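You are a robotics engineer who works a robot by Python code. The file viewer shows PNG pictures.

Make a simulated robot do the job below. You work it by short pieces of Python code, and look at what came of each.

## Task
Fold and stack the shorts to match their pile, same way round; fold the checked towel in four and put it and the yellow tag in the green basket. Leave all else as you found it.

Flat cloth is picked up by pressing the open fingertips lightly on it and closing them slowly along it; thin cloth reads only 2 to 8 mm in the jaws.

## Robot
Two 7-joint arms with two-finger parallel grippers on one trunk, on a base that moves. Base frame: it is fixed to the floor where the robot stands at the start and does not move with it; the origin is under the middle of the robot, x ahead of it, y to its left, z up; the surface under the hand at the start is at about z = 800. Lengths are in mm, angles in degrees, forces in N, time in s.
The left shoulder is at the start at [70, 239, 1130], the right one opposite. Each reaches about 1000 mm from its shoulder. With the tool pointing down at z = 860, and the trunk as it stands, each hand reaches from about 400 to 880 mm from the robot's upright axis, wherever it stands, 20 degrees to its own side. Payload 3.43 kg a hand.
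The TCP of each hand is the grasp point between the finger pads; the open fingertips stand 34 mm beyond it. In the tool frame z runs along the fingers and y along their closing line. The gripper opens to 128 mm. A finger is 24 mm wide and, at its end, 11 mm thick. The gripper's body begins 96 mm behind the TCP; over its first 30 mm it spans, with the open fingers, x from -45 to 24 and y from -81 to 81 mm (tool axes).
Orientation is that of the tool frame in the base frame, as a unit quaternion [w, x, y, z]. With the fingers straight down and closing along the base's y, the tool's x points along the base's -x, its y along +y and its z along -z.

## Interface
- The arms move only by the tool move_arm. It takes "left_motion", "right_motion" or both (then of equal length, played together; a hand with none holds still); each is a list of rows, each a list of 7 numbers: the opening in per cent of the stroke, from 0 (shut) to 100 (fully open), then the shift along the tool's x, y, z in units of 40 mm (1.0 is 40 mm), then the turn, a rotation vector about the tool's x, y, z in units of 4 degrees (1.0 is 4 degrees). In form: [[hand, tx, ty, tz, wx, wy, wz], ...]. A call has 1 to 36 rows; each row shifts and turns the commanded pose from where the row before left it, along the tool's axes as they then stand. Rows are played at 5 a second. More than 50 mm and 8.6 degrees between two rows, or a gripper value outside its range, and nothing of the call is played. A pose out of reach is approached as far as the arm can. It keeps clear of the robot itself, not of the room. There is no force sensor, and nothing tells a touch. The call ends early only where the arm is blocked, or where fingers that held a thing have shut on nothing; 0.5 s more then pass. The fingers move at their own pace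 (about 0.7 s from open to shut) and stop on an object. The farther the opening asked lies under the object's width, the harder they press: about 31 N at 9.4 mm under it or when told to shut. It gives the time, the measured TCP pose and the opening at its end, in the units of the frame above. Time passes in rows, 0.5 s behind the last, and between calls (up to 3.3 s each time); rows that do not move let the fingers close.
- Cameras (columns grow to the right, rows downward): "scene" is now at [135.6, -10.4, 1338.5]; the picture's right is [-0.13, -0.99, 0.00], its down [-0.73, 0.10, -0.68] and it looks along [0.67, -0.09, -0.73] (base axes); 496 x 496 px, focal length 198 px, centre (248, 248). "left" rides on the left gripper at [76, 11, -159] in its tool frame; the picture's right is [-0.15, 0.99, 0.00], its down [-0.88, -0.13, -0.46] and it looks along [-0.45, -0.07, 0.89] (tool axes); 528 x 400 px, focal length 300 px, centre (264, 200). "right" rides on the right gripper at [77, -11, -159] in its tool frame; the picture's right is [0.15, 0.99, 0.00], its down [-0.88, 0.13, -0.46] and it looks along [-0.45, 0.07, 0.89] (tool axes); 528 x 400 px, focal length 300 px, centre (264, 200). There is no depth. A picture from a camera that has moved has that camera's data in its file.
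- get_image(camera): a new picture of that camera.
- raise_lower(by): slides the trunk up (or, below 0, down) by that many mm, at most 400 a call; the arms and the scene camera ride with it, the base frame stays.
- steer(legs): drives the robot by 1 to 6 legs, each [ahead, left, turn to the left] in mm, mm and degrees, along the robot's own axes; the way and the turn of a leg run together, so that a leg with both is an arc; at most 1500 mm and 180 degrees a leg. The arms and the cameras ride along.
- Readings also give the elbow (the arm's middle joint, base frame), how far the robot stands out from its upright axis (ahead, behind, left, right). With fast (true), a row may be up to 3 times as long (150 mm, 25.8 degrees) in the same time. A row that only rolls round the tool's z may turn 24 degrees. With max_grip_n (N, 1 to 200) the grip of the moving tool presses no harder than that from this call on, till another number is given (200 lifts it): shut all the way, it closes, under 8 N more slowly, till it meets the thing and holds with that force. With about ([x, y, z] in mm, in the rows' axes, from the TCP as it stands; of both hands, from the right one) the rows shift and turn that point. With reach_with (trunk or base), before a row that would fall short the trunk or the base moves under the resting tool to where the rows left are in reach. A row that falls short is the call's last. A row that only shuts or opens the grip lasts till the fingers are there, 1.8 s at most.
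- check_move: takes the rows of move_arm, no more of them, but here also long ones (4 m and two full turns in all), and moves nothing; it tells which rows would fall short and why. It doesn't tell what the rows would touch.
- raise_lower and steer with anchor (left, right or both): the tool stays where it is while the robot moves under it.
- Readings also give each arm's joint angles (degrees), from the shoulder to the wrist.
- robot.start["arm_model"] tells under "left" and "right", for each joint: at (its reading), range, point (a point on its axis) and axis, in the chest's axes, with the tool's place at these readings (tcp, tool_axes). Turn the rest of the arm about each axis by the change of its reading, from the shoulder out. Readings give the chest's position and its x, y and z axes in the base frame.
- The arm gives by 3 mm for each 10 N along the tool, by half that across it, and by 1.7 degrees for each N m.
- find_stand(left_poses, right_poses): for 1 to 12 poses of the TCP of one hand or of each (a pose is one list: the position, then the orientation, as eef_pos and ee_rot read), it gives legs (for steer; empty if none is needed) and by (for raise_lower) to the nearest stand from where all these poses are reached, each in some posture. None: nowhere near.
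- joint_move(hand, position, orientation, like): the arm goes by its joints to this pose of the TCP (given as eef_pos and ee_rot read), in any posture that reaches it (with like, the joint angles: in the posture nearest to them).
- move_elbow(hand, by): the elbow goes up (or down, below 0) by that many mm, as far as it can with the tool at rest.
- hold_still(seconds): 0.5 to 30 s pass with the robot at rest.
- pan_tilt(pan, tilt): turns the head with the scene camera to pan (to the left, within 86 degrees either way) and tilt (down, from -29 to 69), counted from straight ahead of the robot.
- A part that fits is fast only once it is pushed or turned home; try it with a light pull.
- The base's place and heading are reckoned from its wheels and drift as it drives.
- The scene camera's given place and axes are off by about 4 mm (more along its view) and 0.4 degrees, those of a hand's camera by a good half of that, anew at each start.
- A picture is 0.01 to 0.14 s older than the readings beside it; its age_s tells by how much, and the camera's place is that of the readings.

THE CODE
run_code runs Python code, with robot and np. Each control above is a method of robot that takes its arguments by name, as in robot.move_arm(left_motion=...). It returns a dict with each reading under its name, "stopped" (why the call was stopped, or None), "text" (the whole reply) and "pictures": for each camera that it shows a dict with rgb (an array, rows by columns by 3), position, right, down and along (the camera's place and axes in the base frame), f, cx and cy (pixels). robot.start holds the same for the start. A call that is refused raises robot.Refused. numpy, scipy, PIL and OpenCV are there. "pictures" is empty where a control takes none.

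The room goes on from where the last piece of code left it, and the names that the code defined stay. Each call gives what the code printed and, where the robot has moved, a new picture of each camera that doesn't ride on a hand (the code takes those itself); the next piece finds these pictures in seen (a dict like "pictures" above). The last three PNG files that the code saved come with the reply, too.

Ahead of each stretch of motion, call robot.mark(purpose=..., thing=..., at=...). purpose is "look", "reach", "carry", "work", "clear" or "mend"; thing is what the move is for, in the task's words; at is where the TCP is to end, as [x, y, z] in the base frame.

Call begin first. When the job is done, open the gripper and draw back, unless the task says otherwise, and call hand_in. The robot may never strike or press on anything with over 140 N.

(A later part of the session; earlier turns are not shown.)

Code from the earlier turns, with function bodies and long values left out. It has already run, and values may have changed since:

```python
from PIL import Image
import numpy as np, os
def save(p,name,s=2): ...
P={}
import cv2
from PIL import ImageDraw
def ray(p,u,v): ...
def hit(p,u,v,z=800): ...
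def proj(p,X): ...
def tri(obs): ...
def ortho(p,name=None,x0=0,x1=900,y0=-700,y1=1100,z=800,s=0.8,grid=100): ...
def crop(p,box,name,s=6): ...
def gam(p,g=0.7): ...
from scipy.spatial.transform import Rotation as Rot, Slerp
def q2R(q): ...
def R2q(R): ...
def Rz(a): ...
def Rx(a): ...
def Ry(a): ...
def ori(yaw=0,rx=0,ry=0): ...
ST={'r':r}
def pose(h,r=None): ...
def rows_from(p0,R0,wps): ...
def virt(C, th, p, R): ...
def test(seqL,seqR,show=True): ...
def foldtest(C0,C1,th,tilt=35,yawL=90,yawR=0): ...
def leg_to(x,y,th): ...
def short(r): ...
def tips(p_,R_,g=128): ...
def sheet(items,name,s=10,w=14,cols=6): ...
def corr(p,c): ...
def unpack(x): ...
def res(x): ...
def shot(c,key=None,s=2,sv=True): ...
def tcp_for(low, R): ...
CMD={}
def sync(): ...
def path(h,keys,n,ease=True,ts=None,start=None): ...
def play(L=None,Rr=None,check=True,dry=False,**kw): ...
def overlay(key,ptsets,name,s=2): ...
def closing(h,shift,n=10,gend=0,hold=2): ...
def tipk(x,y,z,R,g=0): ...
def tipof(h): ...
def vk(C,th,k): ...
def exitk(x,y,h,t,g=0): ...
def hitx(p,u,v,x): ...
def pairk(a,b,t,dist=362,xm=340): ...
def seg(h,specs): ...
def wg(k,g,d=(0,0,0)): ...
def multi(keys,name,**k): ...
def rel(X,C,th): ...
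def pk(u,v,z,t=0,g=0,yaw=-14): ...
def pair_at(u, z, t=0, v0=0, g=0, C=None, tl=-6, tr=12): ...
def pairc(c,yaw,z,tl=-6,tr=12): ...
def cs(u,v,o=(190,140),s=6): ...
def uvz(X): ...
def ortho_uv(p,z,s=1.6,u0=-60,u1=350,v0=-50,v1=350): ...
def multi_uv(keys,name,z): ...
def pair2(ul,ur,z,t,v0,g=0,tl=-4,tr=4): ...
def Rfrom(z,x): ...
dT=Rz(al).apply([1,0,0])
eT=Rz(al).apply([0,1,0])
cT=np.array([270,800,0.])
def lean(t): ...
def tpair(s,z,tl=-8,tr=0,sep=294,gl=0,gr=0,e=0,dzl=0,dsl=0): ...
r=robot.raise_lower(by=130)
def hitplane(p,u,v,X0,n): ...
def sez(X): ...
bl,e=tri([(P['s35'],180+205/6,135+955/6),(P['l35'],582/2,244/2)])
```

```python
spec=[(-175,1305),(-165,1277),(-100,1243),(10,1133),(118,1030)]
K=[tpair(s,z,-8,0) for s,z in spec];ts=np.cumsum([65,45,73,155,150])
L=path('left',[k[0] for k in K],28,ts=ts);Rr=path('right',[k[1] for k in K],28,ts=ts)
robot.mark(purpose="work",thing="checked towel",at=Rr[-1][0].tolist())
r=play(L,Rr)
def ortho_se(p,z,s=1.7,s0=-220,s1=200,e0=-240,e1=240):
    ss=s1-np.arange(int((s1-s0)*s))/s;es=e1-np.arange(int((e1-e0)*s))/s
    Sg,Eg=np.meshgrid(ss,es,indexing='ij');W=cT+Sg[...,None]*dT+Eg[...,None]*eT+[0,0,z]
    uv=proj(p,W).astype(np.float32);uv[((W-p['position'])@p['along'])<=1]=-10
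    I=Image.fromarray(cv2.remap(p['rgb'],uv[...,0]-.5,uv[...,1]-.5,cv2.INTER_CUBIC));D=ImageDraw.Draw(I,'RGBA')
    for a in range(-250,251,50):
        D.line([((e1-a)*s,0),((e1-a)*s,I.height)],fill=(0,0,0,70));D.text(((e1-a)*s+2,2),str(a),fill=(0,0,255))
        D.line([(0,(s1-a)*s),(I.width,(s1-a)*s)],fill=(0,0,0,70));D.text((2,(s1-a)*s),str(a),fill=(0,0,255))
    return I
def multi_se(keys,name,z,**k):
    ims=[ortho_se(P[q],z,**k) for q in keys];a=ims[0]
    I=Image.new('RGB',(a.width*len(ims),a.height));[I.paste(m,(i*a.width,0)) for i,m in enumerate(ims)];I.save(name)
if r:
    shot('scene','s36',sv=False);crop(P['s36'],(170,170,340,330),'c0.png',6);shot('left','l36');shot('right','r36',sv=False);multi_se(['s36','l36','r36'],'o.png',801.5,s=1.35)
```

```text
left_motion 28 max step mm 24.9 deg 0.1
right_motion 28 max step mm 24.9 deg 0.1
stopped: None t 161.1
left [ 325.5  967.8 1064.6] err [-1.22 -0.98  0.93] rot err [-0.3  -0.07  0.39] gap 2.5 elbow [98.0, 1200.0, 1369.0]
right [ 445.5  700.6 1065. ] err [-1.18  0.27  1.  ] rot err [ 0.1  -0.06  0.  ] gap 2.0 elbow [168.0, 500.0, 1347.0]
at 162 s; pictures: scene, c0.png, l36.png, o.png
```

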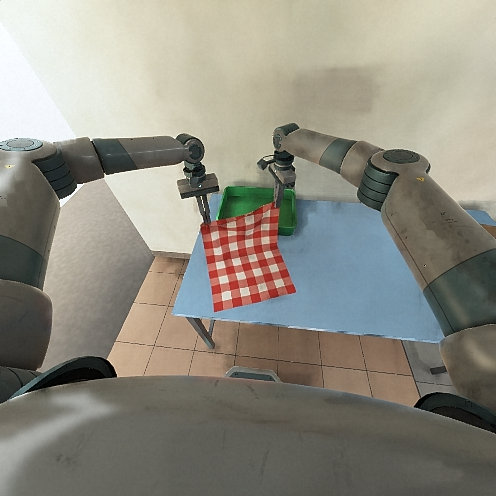

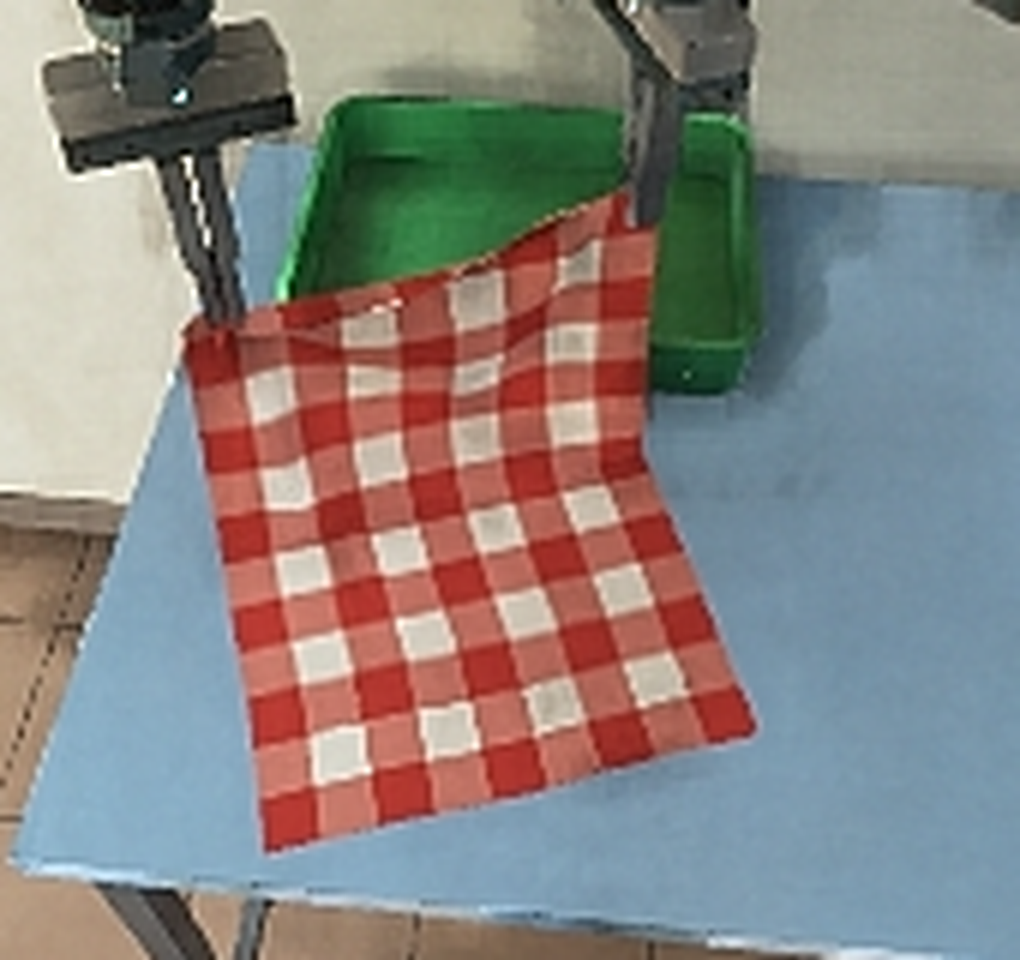

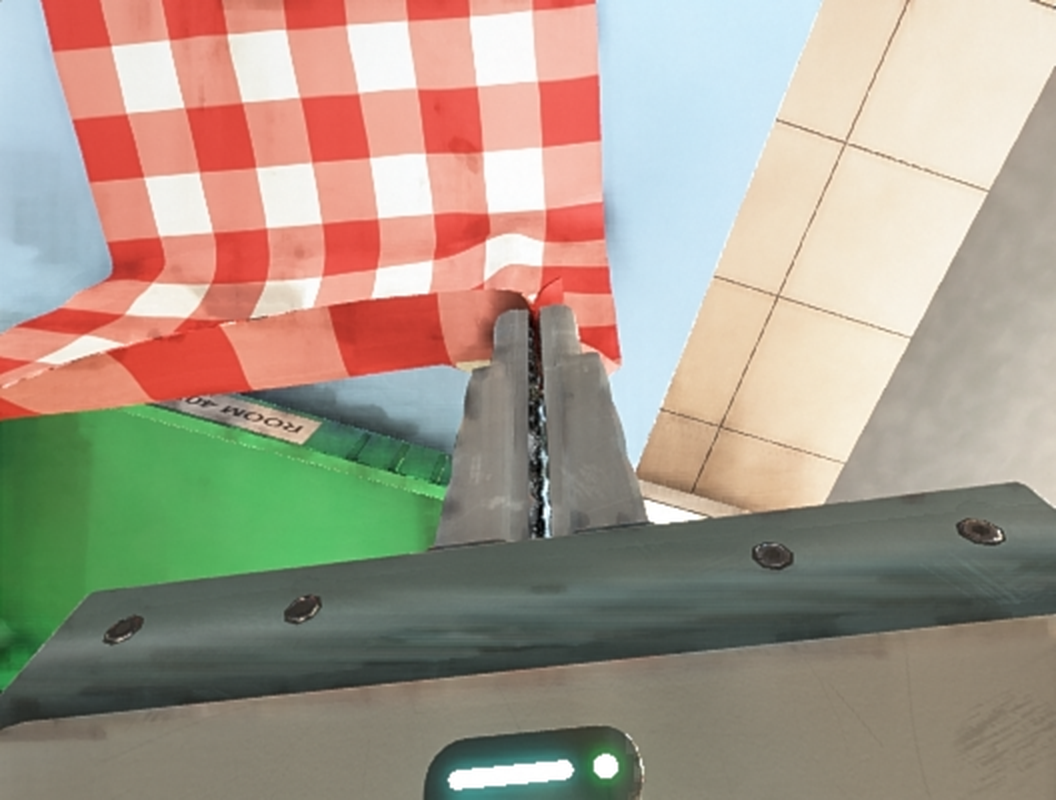

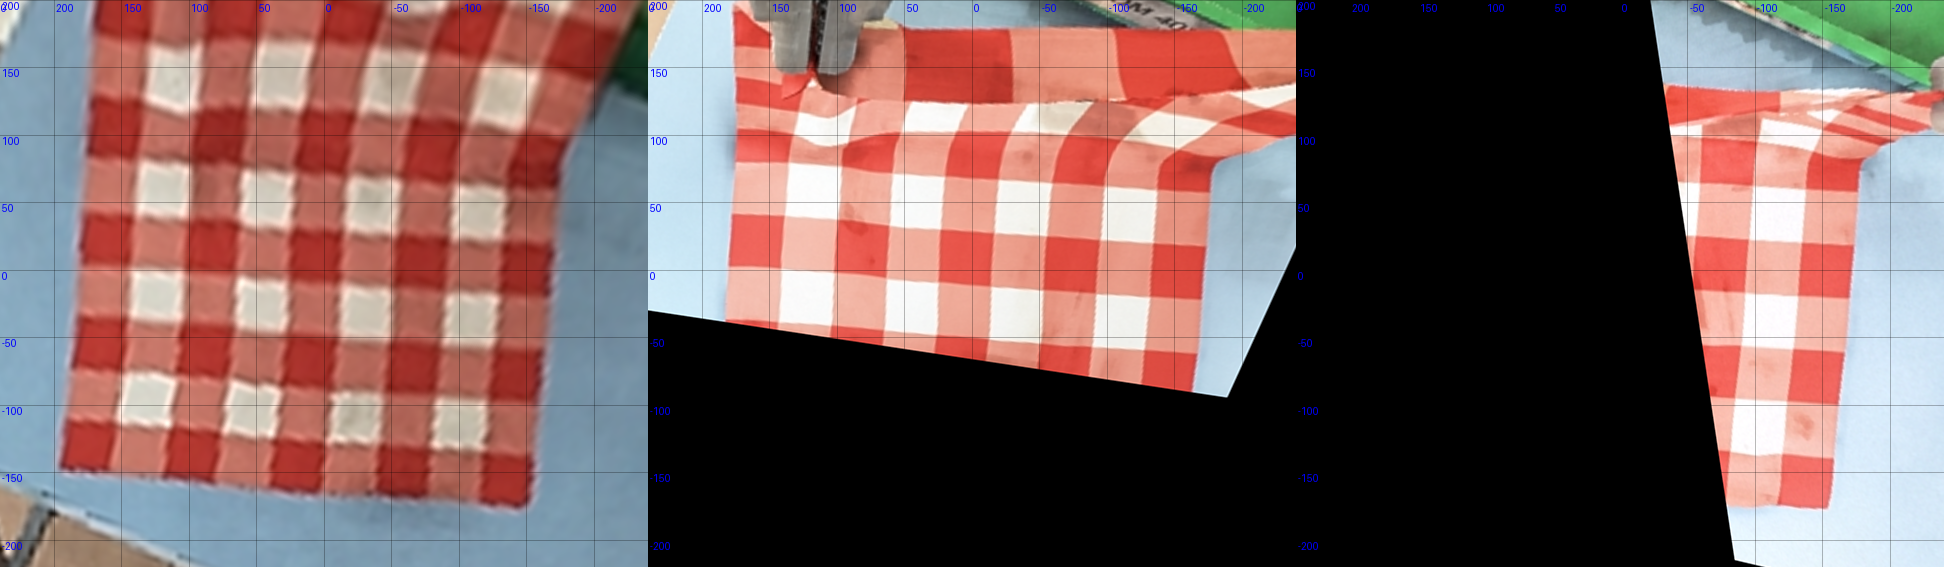

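```python
BL=cT-148*dT+195*eT;BR=cT-177*dT-154*eT
cT=(BL+BR)/2;eT=(BL-BR)/np.linalg.norm(BL-BR);dT=np.array([eT[1],-eT[0],0]);al=np.degrees(np.arctan2(dT[1],dT[0]));print(cT,al,np.linalg.norm(BL-BR))
print(sez(tipof('left')),sez(tipof('right')))
def tl_k(s,e,z,t,g=0): X=cT+s*dT+e*eT;return tipk(X[0],X[1],z,lean(t)*ori(al),g)
def tr_k(s,e,z,t,g=0): X=cT+s*dT+e*eT;return tipk(X[0],X[1],z,lean(t)*ori(al-90),g)
KL=[tl_k(243,129,1023,-8),tl_k(212,128,997,-5),tl_k(130,127,916,3),tl_k(40,127,828,12)]
KR=[tr_k(255,-163,1023,5),tr_k(222,-163,997,12),tr_k(140,-163,916,28),tr_k(50,-163,828,42)]
ts=np.cumsum([42,42,115,125])
L=path('left',KL,22,ts=ts);Rr=path('right',KR,22,ts=ts)
robot.mark(purpose="work",thing="checked towel",at=Rr[-1][0].tolist())
r=play(L,Rr)
if r:
    shot('scene','s37',sv=False);shot('left','l37');shot('right','r37');multi_se(['s37','l37','r37'],'o.png',802,s=1.35,s0=-80,s1=320)
```

```text
[114.06 749.9    0.  ] 20.249945166859572 350.202798389733
[ 269.05  130.64 1030.94] [ 293.94 -160.93 1031.  ]
left_motion 22 max step mm 20.3 deg 1.5
right_motion 22 max step mm 21.0 deg 2.8
stopped: None t 167.3
left [100.9 878.9 863. ] err [-0.1  -1.55  1.74] rot err [-0.49 -0.1  -0.03] gap 2.5 elbow [85.0, 1172.0, 1230.0]
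right [194.8 608.2 854.5] err [-1.24  1.79  1.23] rot err [0.21 0.12 0.08] gap 2.0 elbow [-75.0, 241.0, 1087.0]
at 167 s; pictures: scene, l37.png, r37.png, o.png
```

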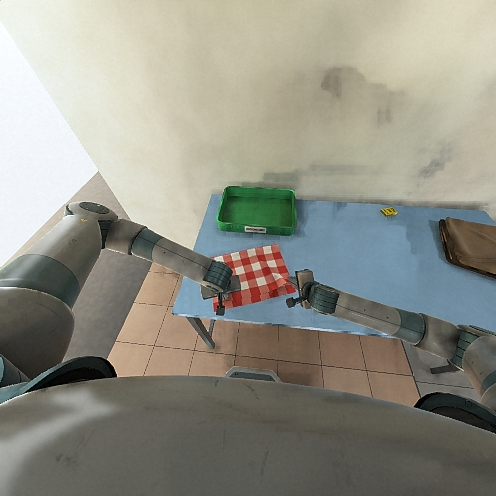

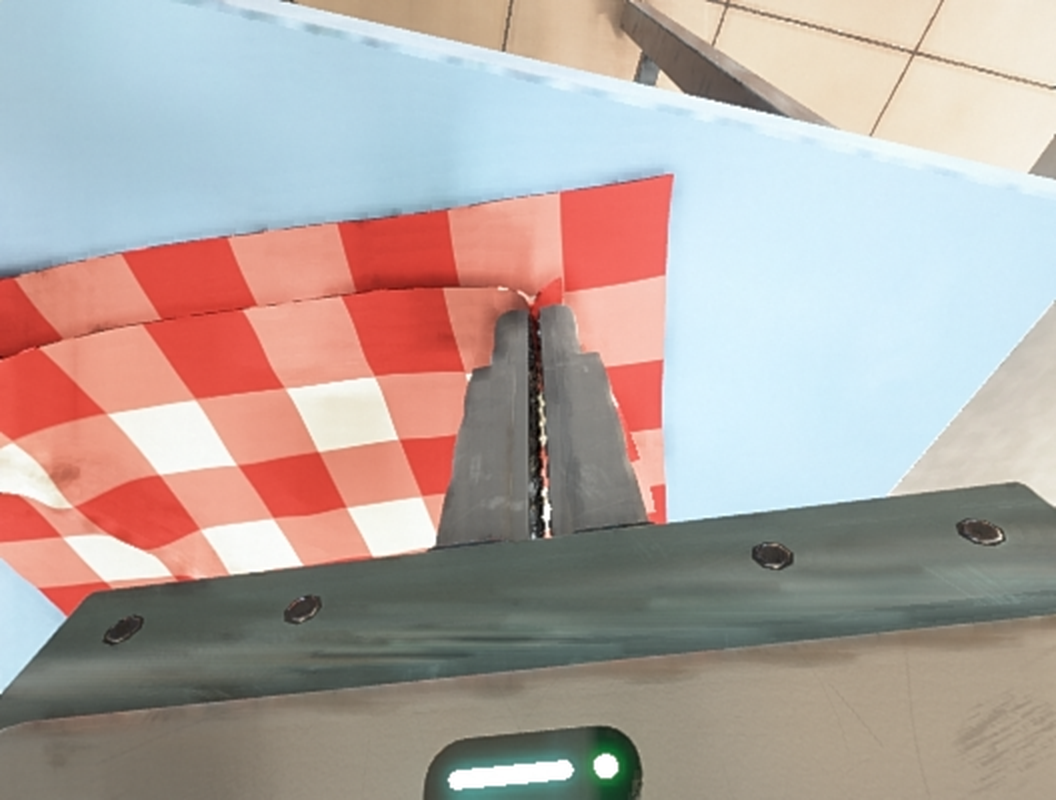

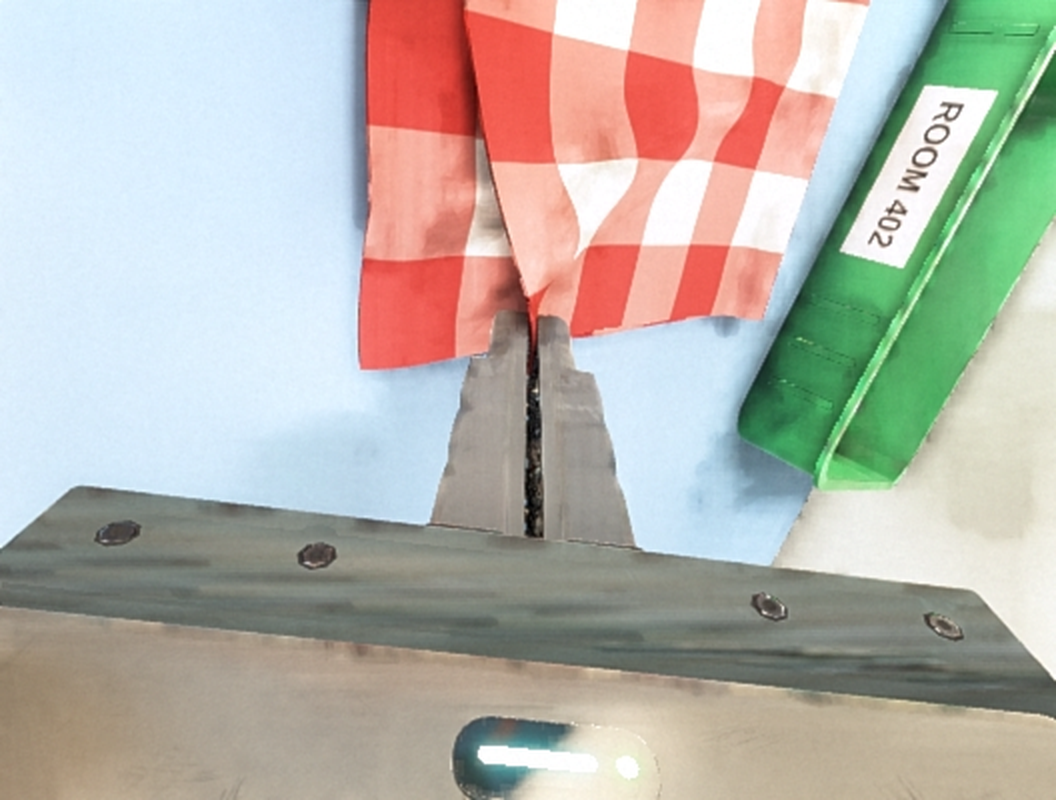

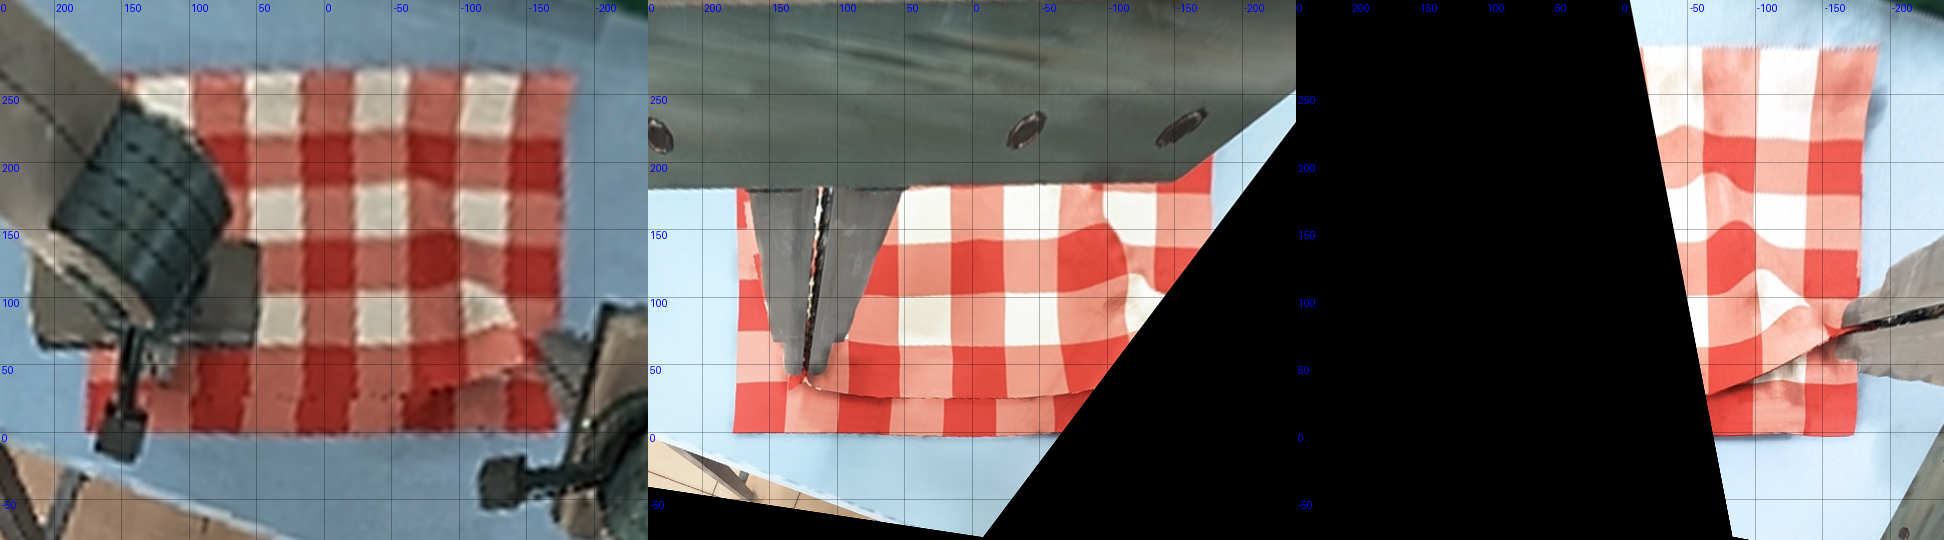

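```python
k=tl_k(15,127,800,12);zl=800.8+11.5*np.sin(np.radians(12))
L=path('left',[tl_k(17,127,815,12),tl_k(15,127,zl,12)],6)
Rr=path('right',[tr_k(30,-163,820,44),tr_k(26,-163,815,45)],6)
n=8
L+=[tl_k(15,127+23*i/n,zl,12,48*i/n) for i in range(1,n+1)]
Rr+=[tr_k(26-0.2*i,-163,815,45,0) for i in range(1,5)]+[tr_k(25,-163,815+1.6*i,45,6*i) for i in range(1,5)]
L2=path('left',[tl_k(12,152,830,12,48),tl_k(0,150,900,5,56)],7,start=L[-1])
R2=path('right',[tr_k(-8,-163,838,42,26),tr_k(-20,-163,900,20,56)],7,start=Rr[-1])
tx=test(L+L2,Rr+R2)['text']
if 'every row' in tx:
    robot.mark(purpose="work",thing="checked towel",at=Rr[-1][0].tolist())
    r=play(L,Rr)
    robot.mark(purpose="clear",thing="checked towel",at=R2[-1][0].tolist())
    r=play(L2,R2)
    shot('scene','s38',sv=False);shot('left','l38');shot('right','r38');multi_se(['s38','l38','r38'],'o.png',803,s=1.35,s0=-80,s1=320)
```

```text
every row is in reach
left_motion 14 max step mm 8.2 deg 0.0
right_motion 14 max step mm 6.4 deg 0.7
stopped: None t 170.6
left [ 68.7 891.  838.4] err [-0.88 -2.38  1.95] rot err [-0.18  0.19 -0.11] gap 47.9 elbow [72.0, 1179.0, 1210.0]
right [169.7 598.8 846.8] err [-1.68  1.49  1.36] rot err [ 0.19  0.38 -0.22] gap 24.1 elbow [-128.0, 237.0, 1062.0]
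left_motion 7 max step mm 18.5 deg 1.8
right_motion 7 max step mm 18.9 deg 5.9
stopped: None t 172.6
left [ 58.4 888.3 935. ] err [-0.96 -1.31  1.13] rot err [0.02 0.11 0.05] gap 54.9 elbow [84.0, 1200.0, 1273.0]
right [139.7 587.8 933.5] err [-1.1   1.77  1.55] rot err [ 0.21  0.19 -0.04] gap 56.0 elbow [-44.0, 241.0, 1108.0]
at 173 s; pictures: scene, l38.png, r38.png, o.png
```

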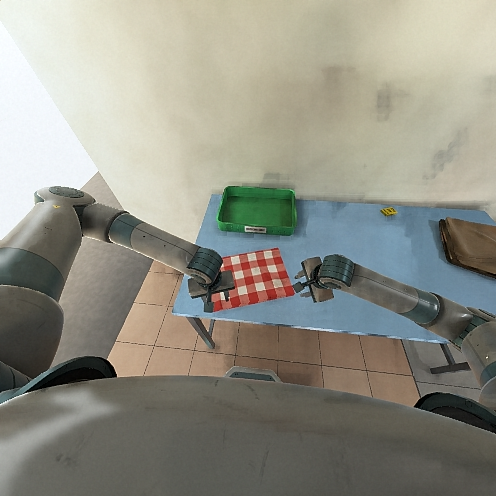

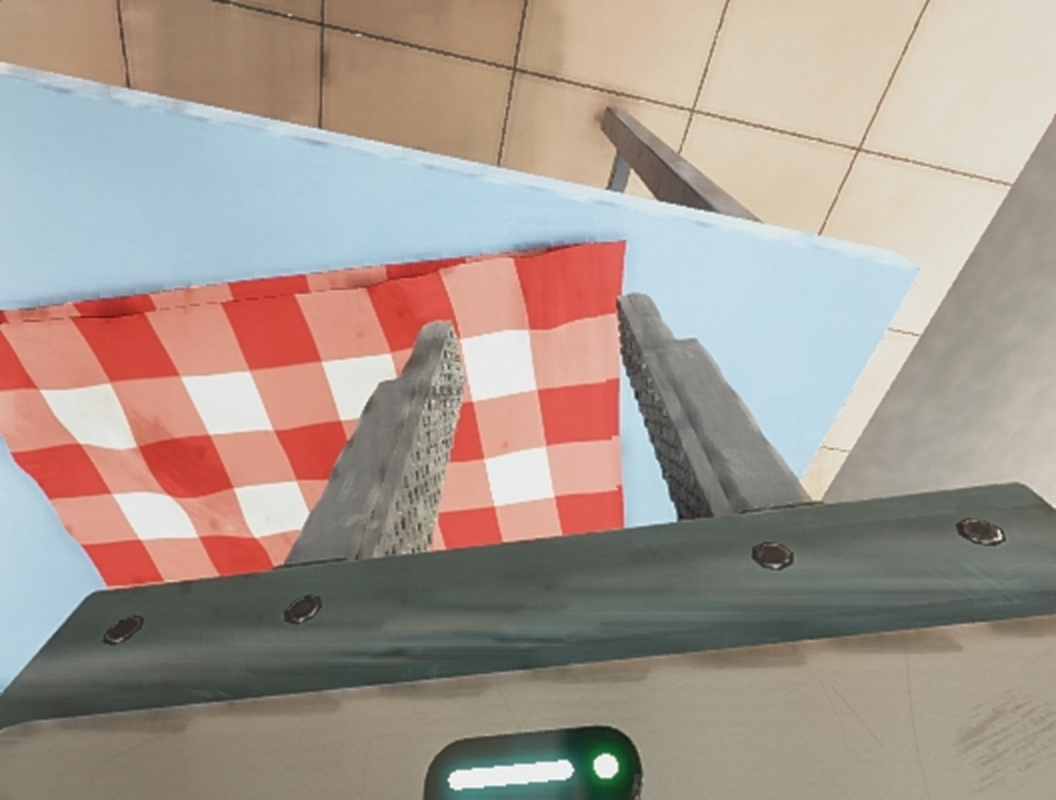

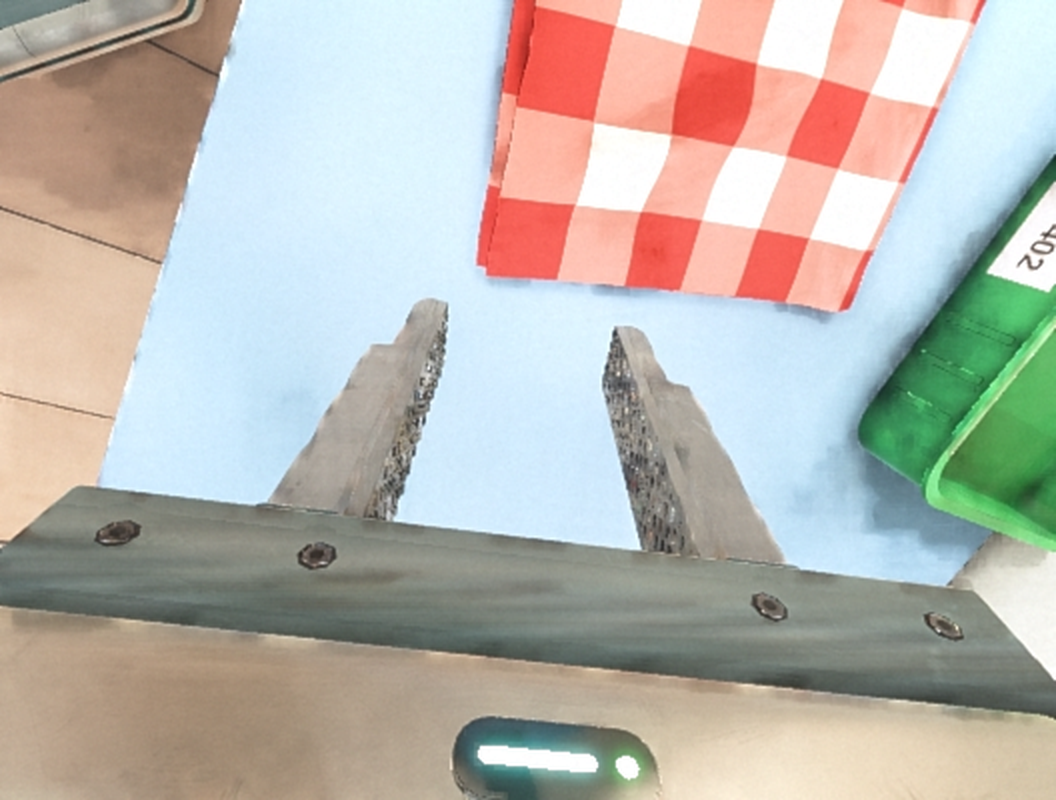

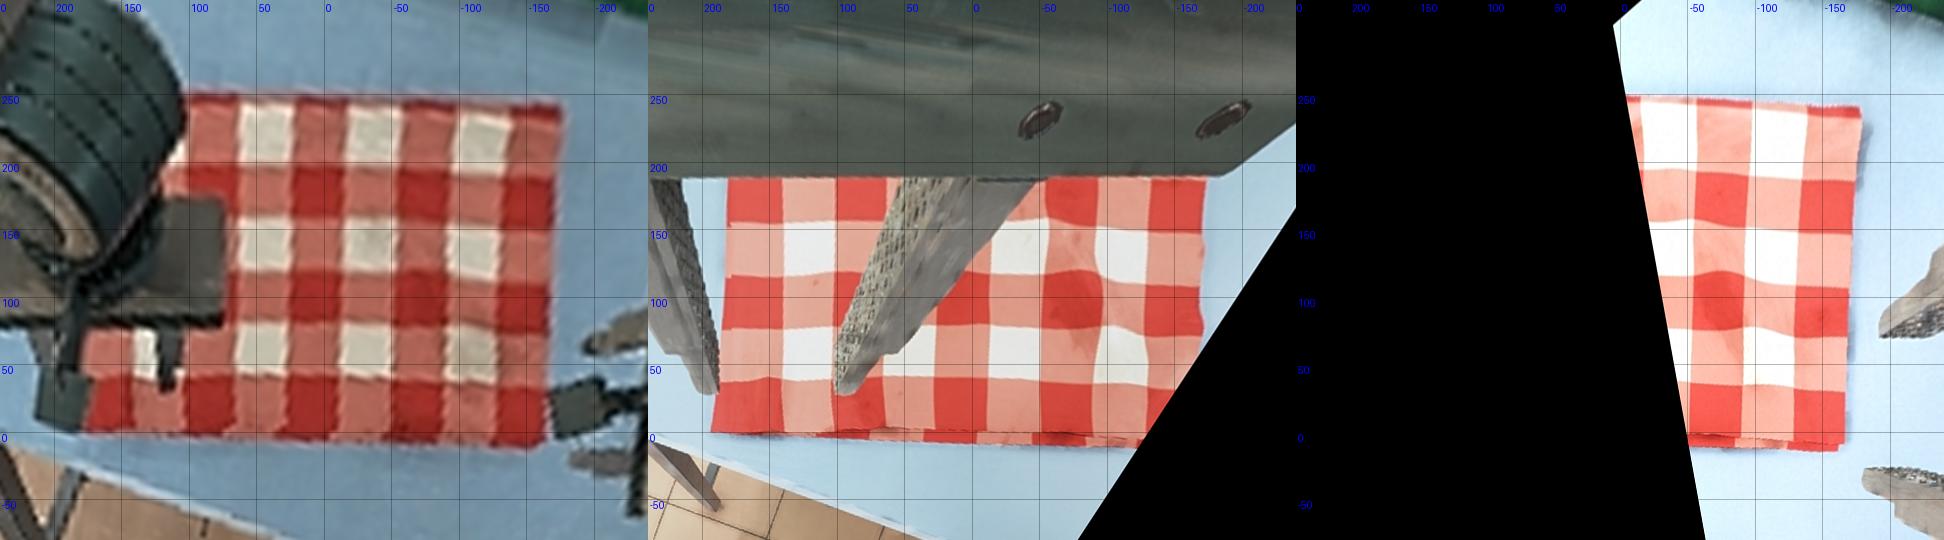

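```python
for z in (800,865,880):
    pass
a=[ortho(P[k],None,x0=440,x1=840,y0=540,y1=1040,z=870,s=1.3,grid=50) for k in ('s26','s38','r34')]
b=[ortho(P[k],None,x0=440,x1=840,y0=540,y1=1040,z=802,s=1.3,grid=50) for k in ('s26','s38','r34')]
I=Image.new('RGB',(a[0].width*3,a[0].height*2))
for i in range(3): I.paste(a[i],(i*a[0].width,0));I.paste(b[i],(i*a[0].width,a[0].height))
I.save('o.png')
print('tag',hit(P['s38'],388.5,211.5,812),hit(P['s26'],402.5,192,812))
```

```text
tag [718.31  54.73 812.  ] [721.44  54.08 812.  ]
at 173 s; pictures: o.png
```

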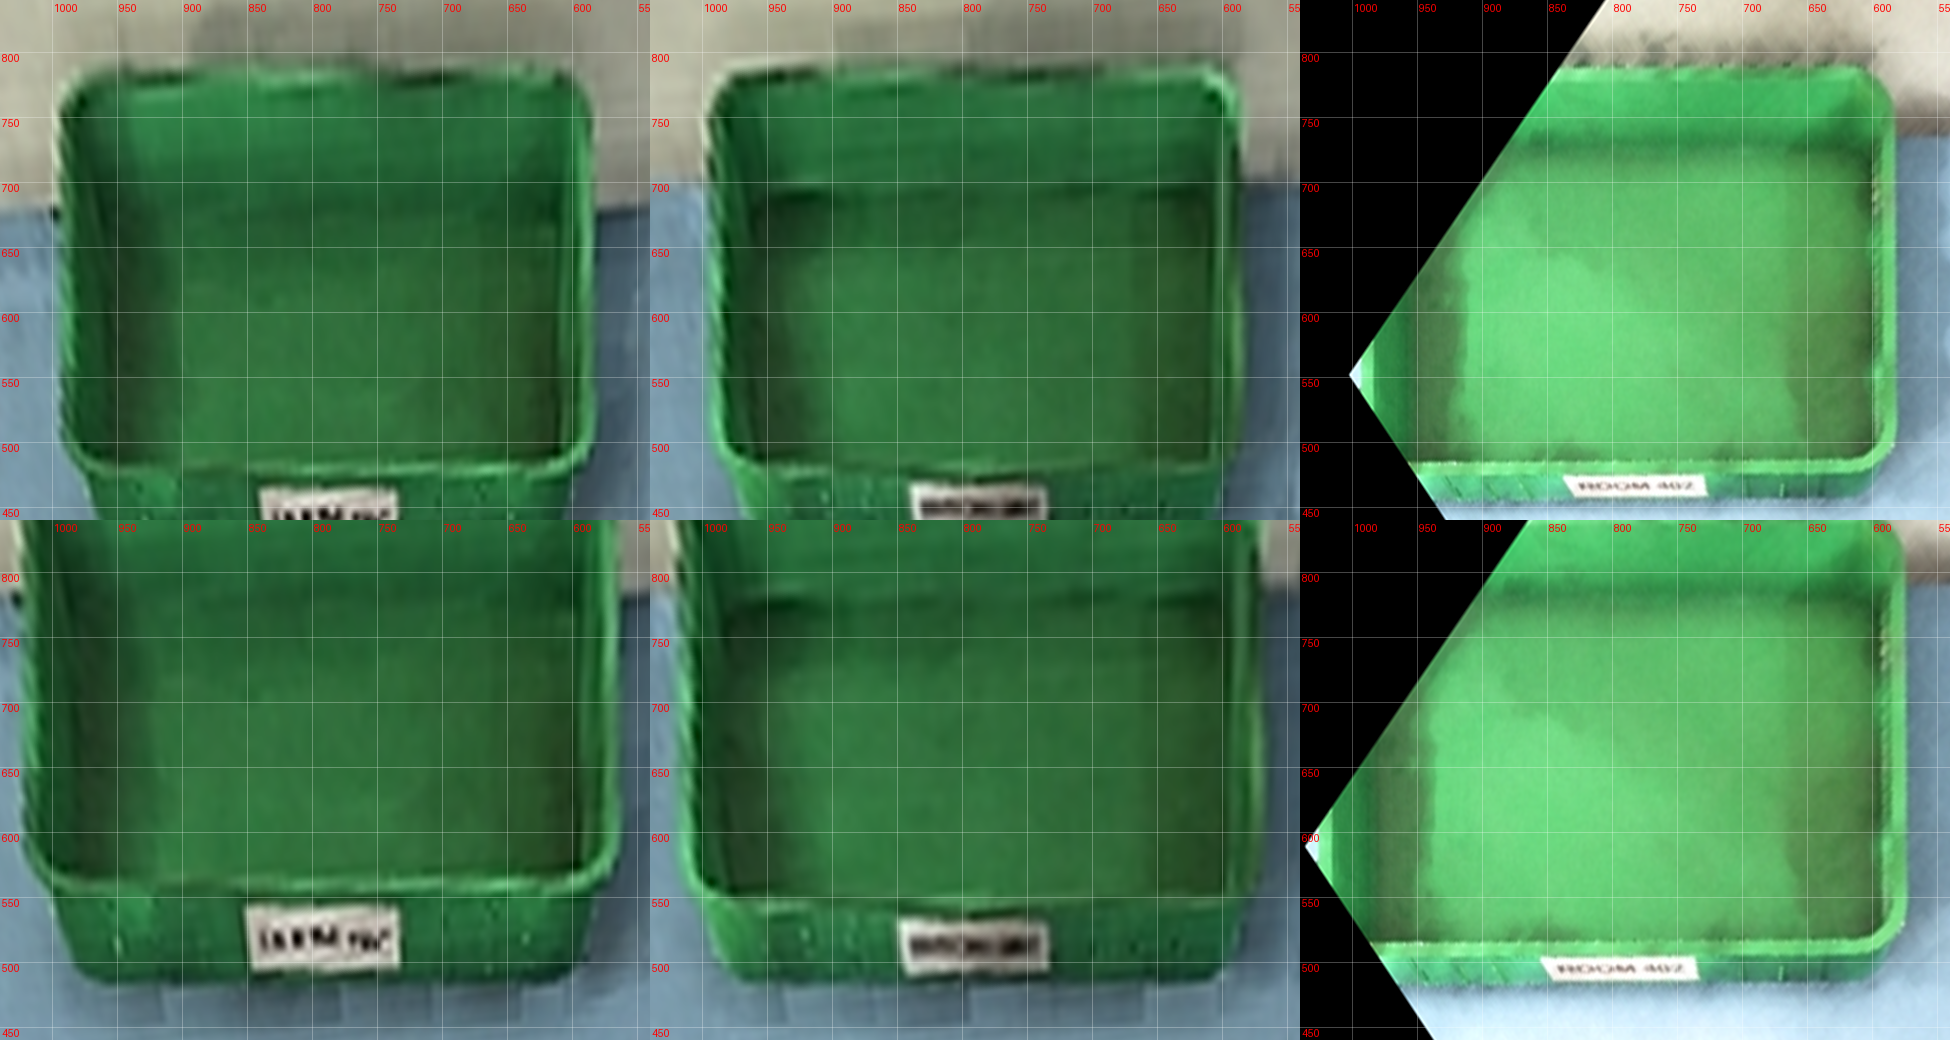

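```python
N0=cT-5*dT+10*eT;F0=cT+246*dT+3*eT;dM=(F0-N0)/np.linalg.norm(F0-N0);am=np.degrees(np.arctan2(dM[1],dM[0]));eM=np.array([-dM[1],dM[0],0]);print(N0,F0,am)
def leanM(t): return Rot.from_rotvec(np.radians(-t)*eM)
RL=leanM(-4)*ori(am);RR_=leanM(10)*ori(am)
gL=tcp_for(F0-8*dM+[0,0,799.5],RL);gR=tcp_for(N0+9*dM+[0,0,799.5],RR_);print(gL,gR)
L=path('left',[(gL+[-70,40,80],RL,58),(gL+[0,0,45],RL,58)],16,ts=[180,270]);Rr=path('right',[(gR+[0,-60,75],Rz(-30)*RR_,58),(gR+[0,0,45],RR_,58)],16,ts=[180,270])
print([round(np.linalg.norm(a[0]-b[0])) for a,b in zip(L,Rr)])
robot.mark(purpose="reach",thing="checked towel",at=gR.tolist())
r=play(L,Rr)
if r:
    shot('scene','s39',sv=False);shot('left','l39',sv=False);shot('right','r39',sv=False)
    overlay('l39',[tips(gL,RL,60)],'a.png');overlay('r39',[tips(gR,RR_,60)],'b.png');multi_se(['s39','l39','r39'],'o.png',803,s=1.35,s0=-80,s1=320)
```

```text
[105.91 757.56   0.  ] [343.82 837.86   0.  ] 18.652468969613953
[327.62 832.39 834.22] [119.57 762.17 834.98]
[307, 296, 283, 270, 256, 244, 235, 227, 222, 219, 217, 216, 215, 216, 218, 220]
left_motion 16 max step mm 23.6 deg 1.1
right_motion 16 max step mm 15.1 deg 7.5
stopped: None t 176.3
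left [327.  830.7 879.7] err [-0.62 -1.69  0.48] rot err [-0.07  0.17  0.01] gap 58.0 elbow [133.0, 1067.0, 1256.0]
right [118.  764.5 882. ] err [-1.57  2.33  2.02] rot err [ 0.09  0.25 -0.26] gap 56.0 elbow [83.0, 413.0, 1132.0]
at 176 s; pictures: scene, a.png, b.png, o.png
```

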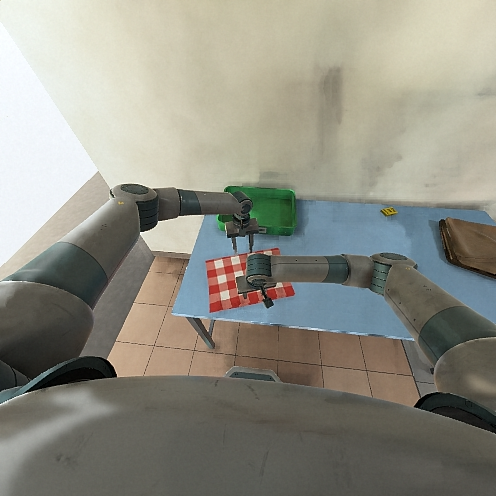

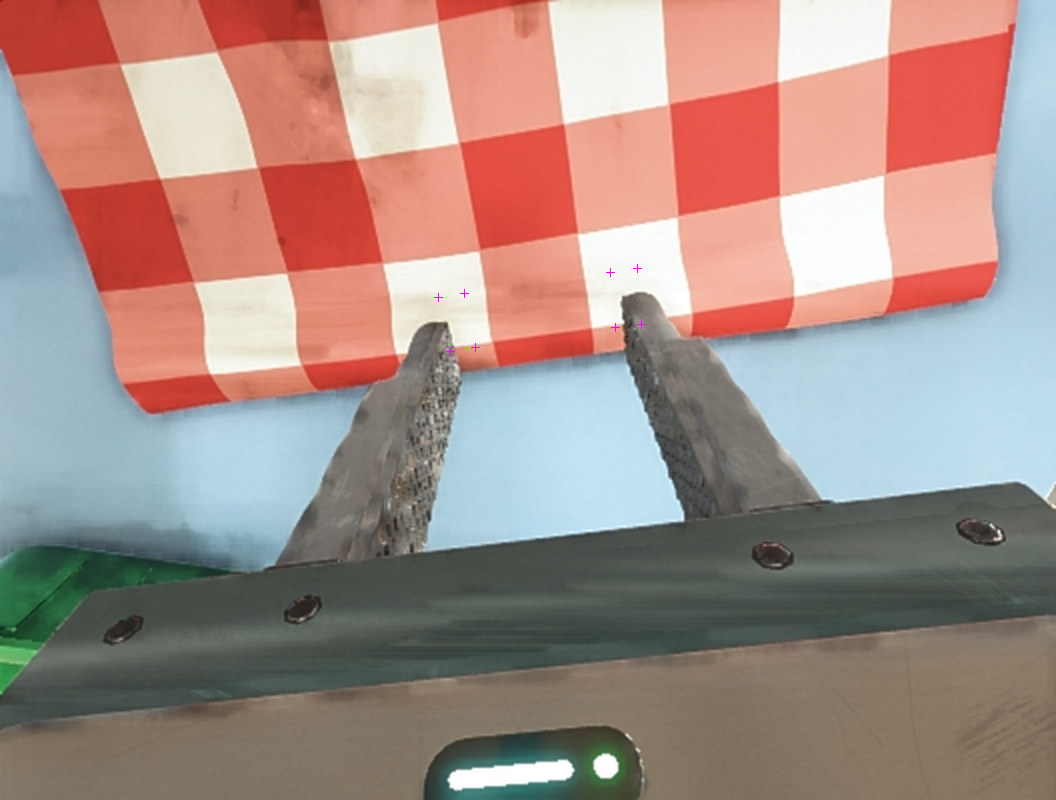

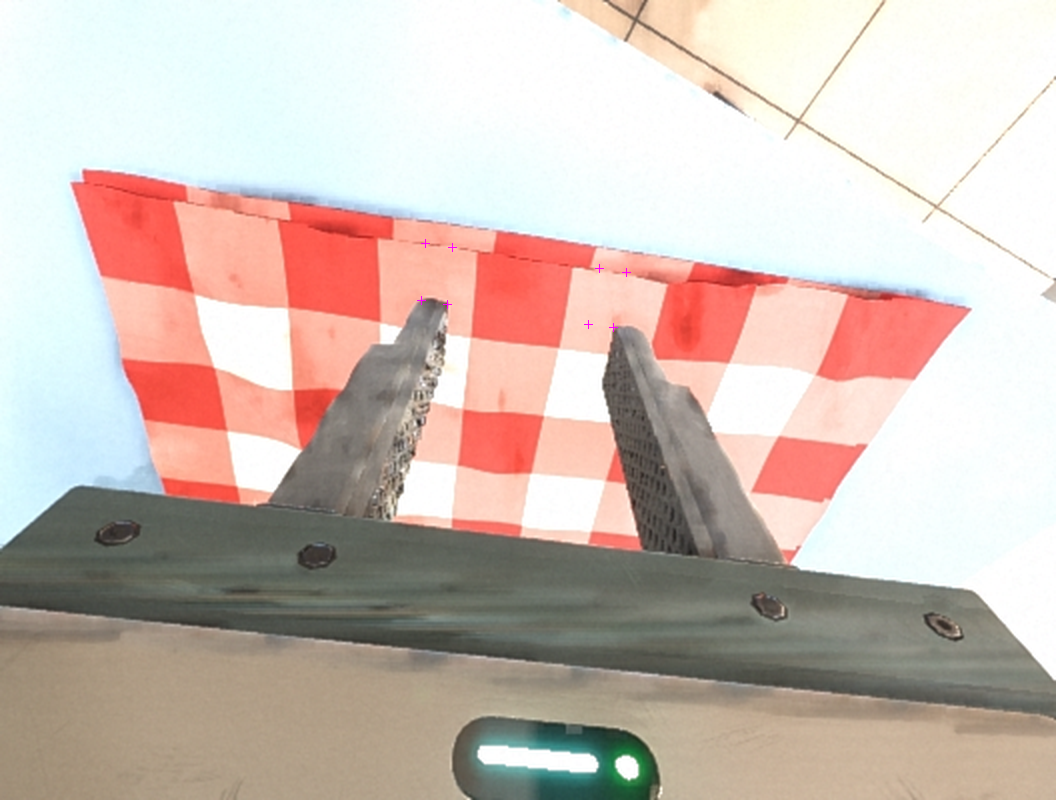

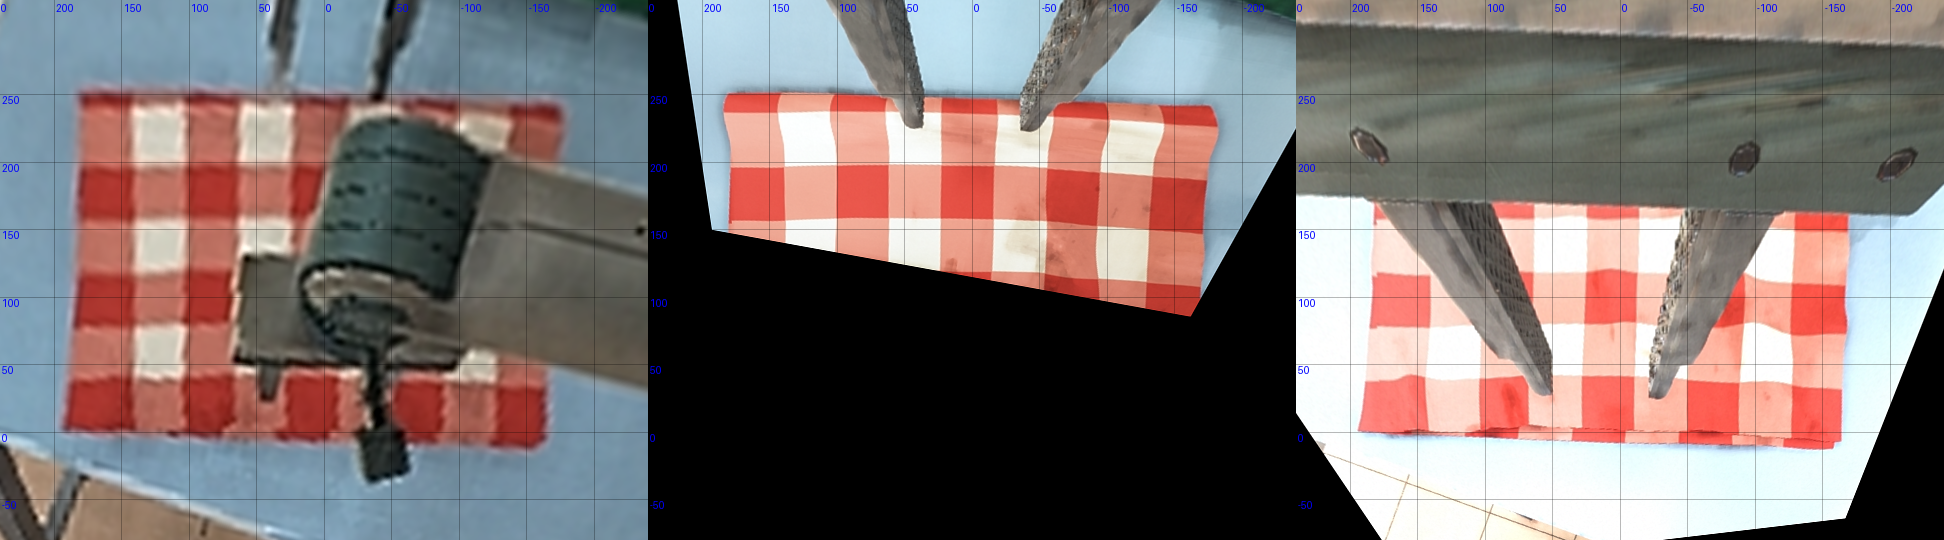

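```python
RR_=leanM(13)*ori(am)
gR=tcp_for(N0+7*dM+[0,0,797.3],RR_);gL=gL+1.2*eM
robot.mark(purpose="reach",thing="checked towel",at=gR.tolist())
L=path('left',[(gL,RL,58)],5);Rr=path('right',[(gR,RR_,58)],5)
n=10
L+=[(gL+np.array([0,0,0.1])*i,RL,58-58*i/n) for i in range(1,n+1)];L+=[L[-1]]
Rr+=[(gR+np.array([0,0,0.1])*i,RR_,58-58*i/n) for i in range(1,n+1)];Rr+=[Rr[-1]]
r=play(L,Rr)
shot('left','l40');shot('right','r40');
```

```text
left_motion 16 max step mm 11.8 deg 0.0
right_motion 16 max step mm 12.4 deg 0.8
stopped: None t 185.6
left [326.7 831.8 836.9] err [-0.53 -1.73  1.68] rot err [-0.13 -0.19  0.01] gap 3.9 elbow [127.9, 1053.0, 1230.0]
right [115.1 763.5 838.4] err [-0.81  2.57  4.38] rot err [ 0.18  0.12 -0.1 ] gap 10.9 elbow [66.0, 410.0, 1112.0]
at 186 s; pictures: scene, l40.png, r40.png
```

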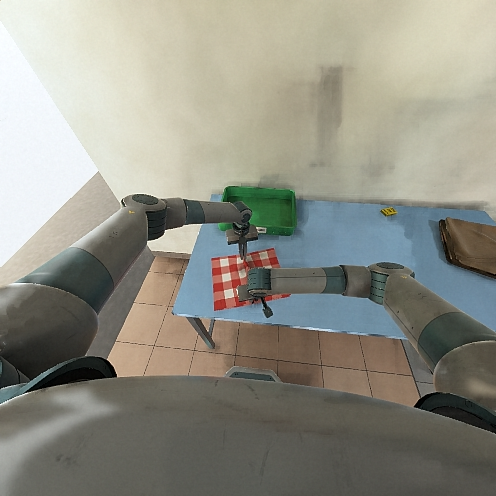

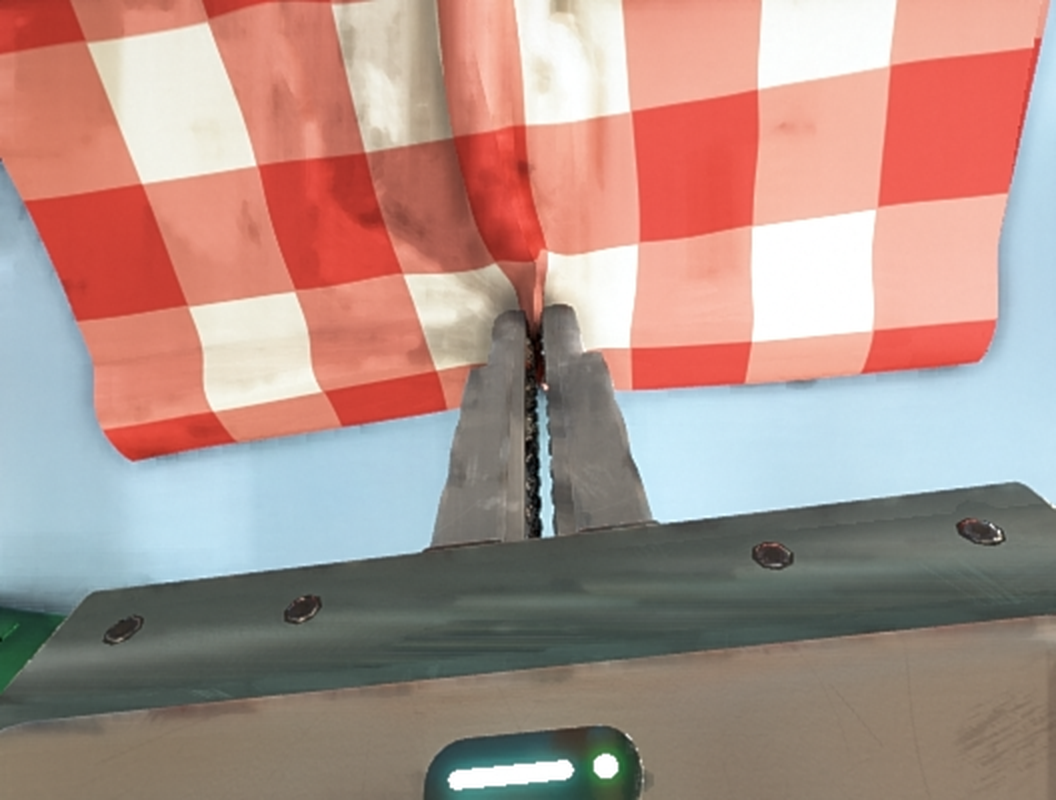

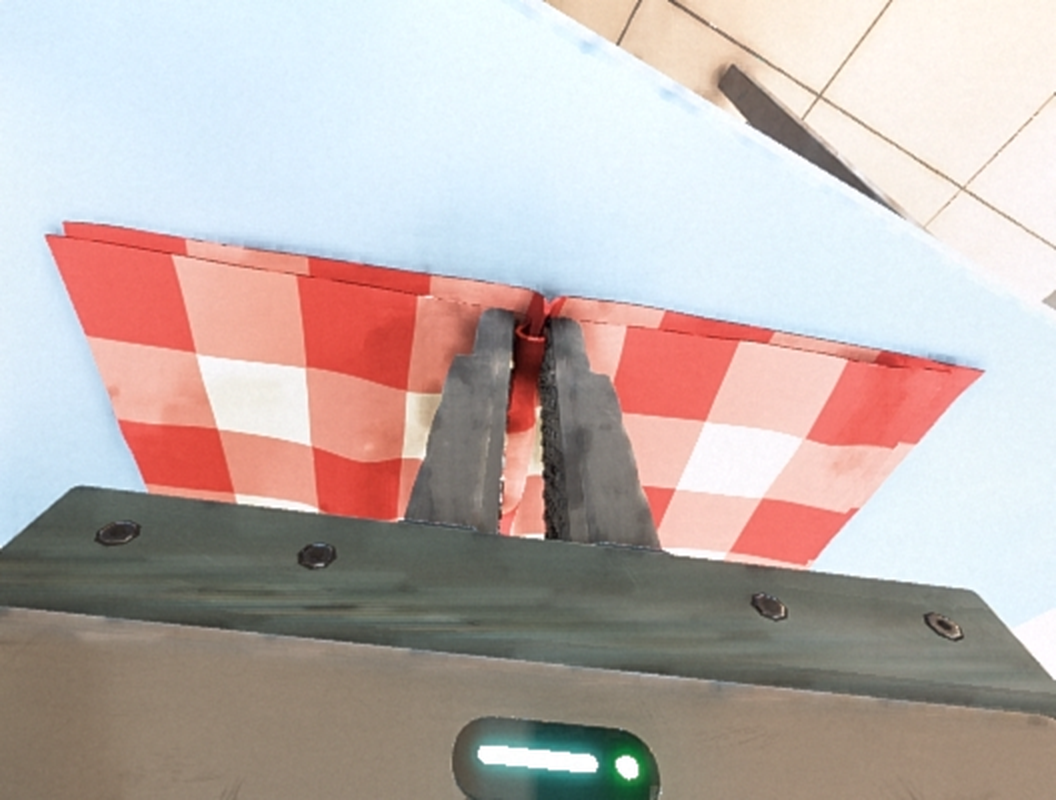

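```python
tl=CMD['left'][0]+CMD['left'][1].apply([0,0,34]);tr=CMD['right'][0]+CMD['right'][1].apply([0,0,34]);SEP=np.linalg.norm((tl-tr)[:2]);print(tl,tr,SEP)
L=path('left',[tipk(tl[0],tl[1],1010,RL)],12);Rr=path('right',[tipk(tr[0],tr[1],1008,leanM(8)*ori(am))],12)
robot.mark(purpose="work",thing="checked towel",at=Rr[-1][0].tolist())
r=play(L,Rr)
if r:
    shot('scene','s41',sv=False);crop(P['s41'],(180,160,320,320),'c0.png',6);shot('left','l41');shot('right','r41');
```

```text
[324.99 832.77 801.3 ] [123.16 763.38 800.89] 213.42372186407036
left_motion 12 max step mm 22.9 deg 0.0
right_motion 12 max step mm 22.8 deg 0.5
stopped: None t 188.9
left [ 327.4  833.4 1044.6] err [ 0.17 -0.13  0.68] rot err [-0.15 -0.07 -0.1 ] gap 3.9 elbow [141.0, 1105.0, 1357.0]
right [ 117.9  763.7 1043. ] err [-0.77  1.84  1.33] rot err [ 0.21  0.02 -0.19] gap 10.9 elbow [137.0, 422.0, 1232.0]
at 189 s; pictures: scene, c0.png, l41.png, r41.png
```

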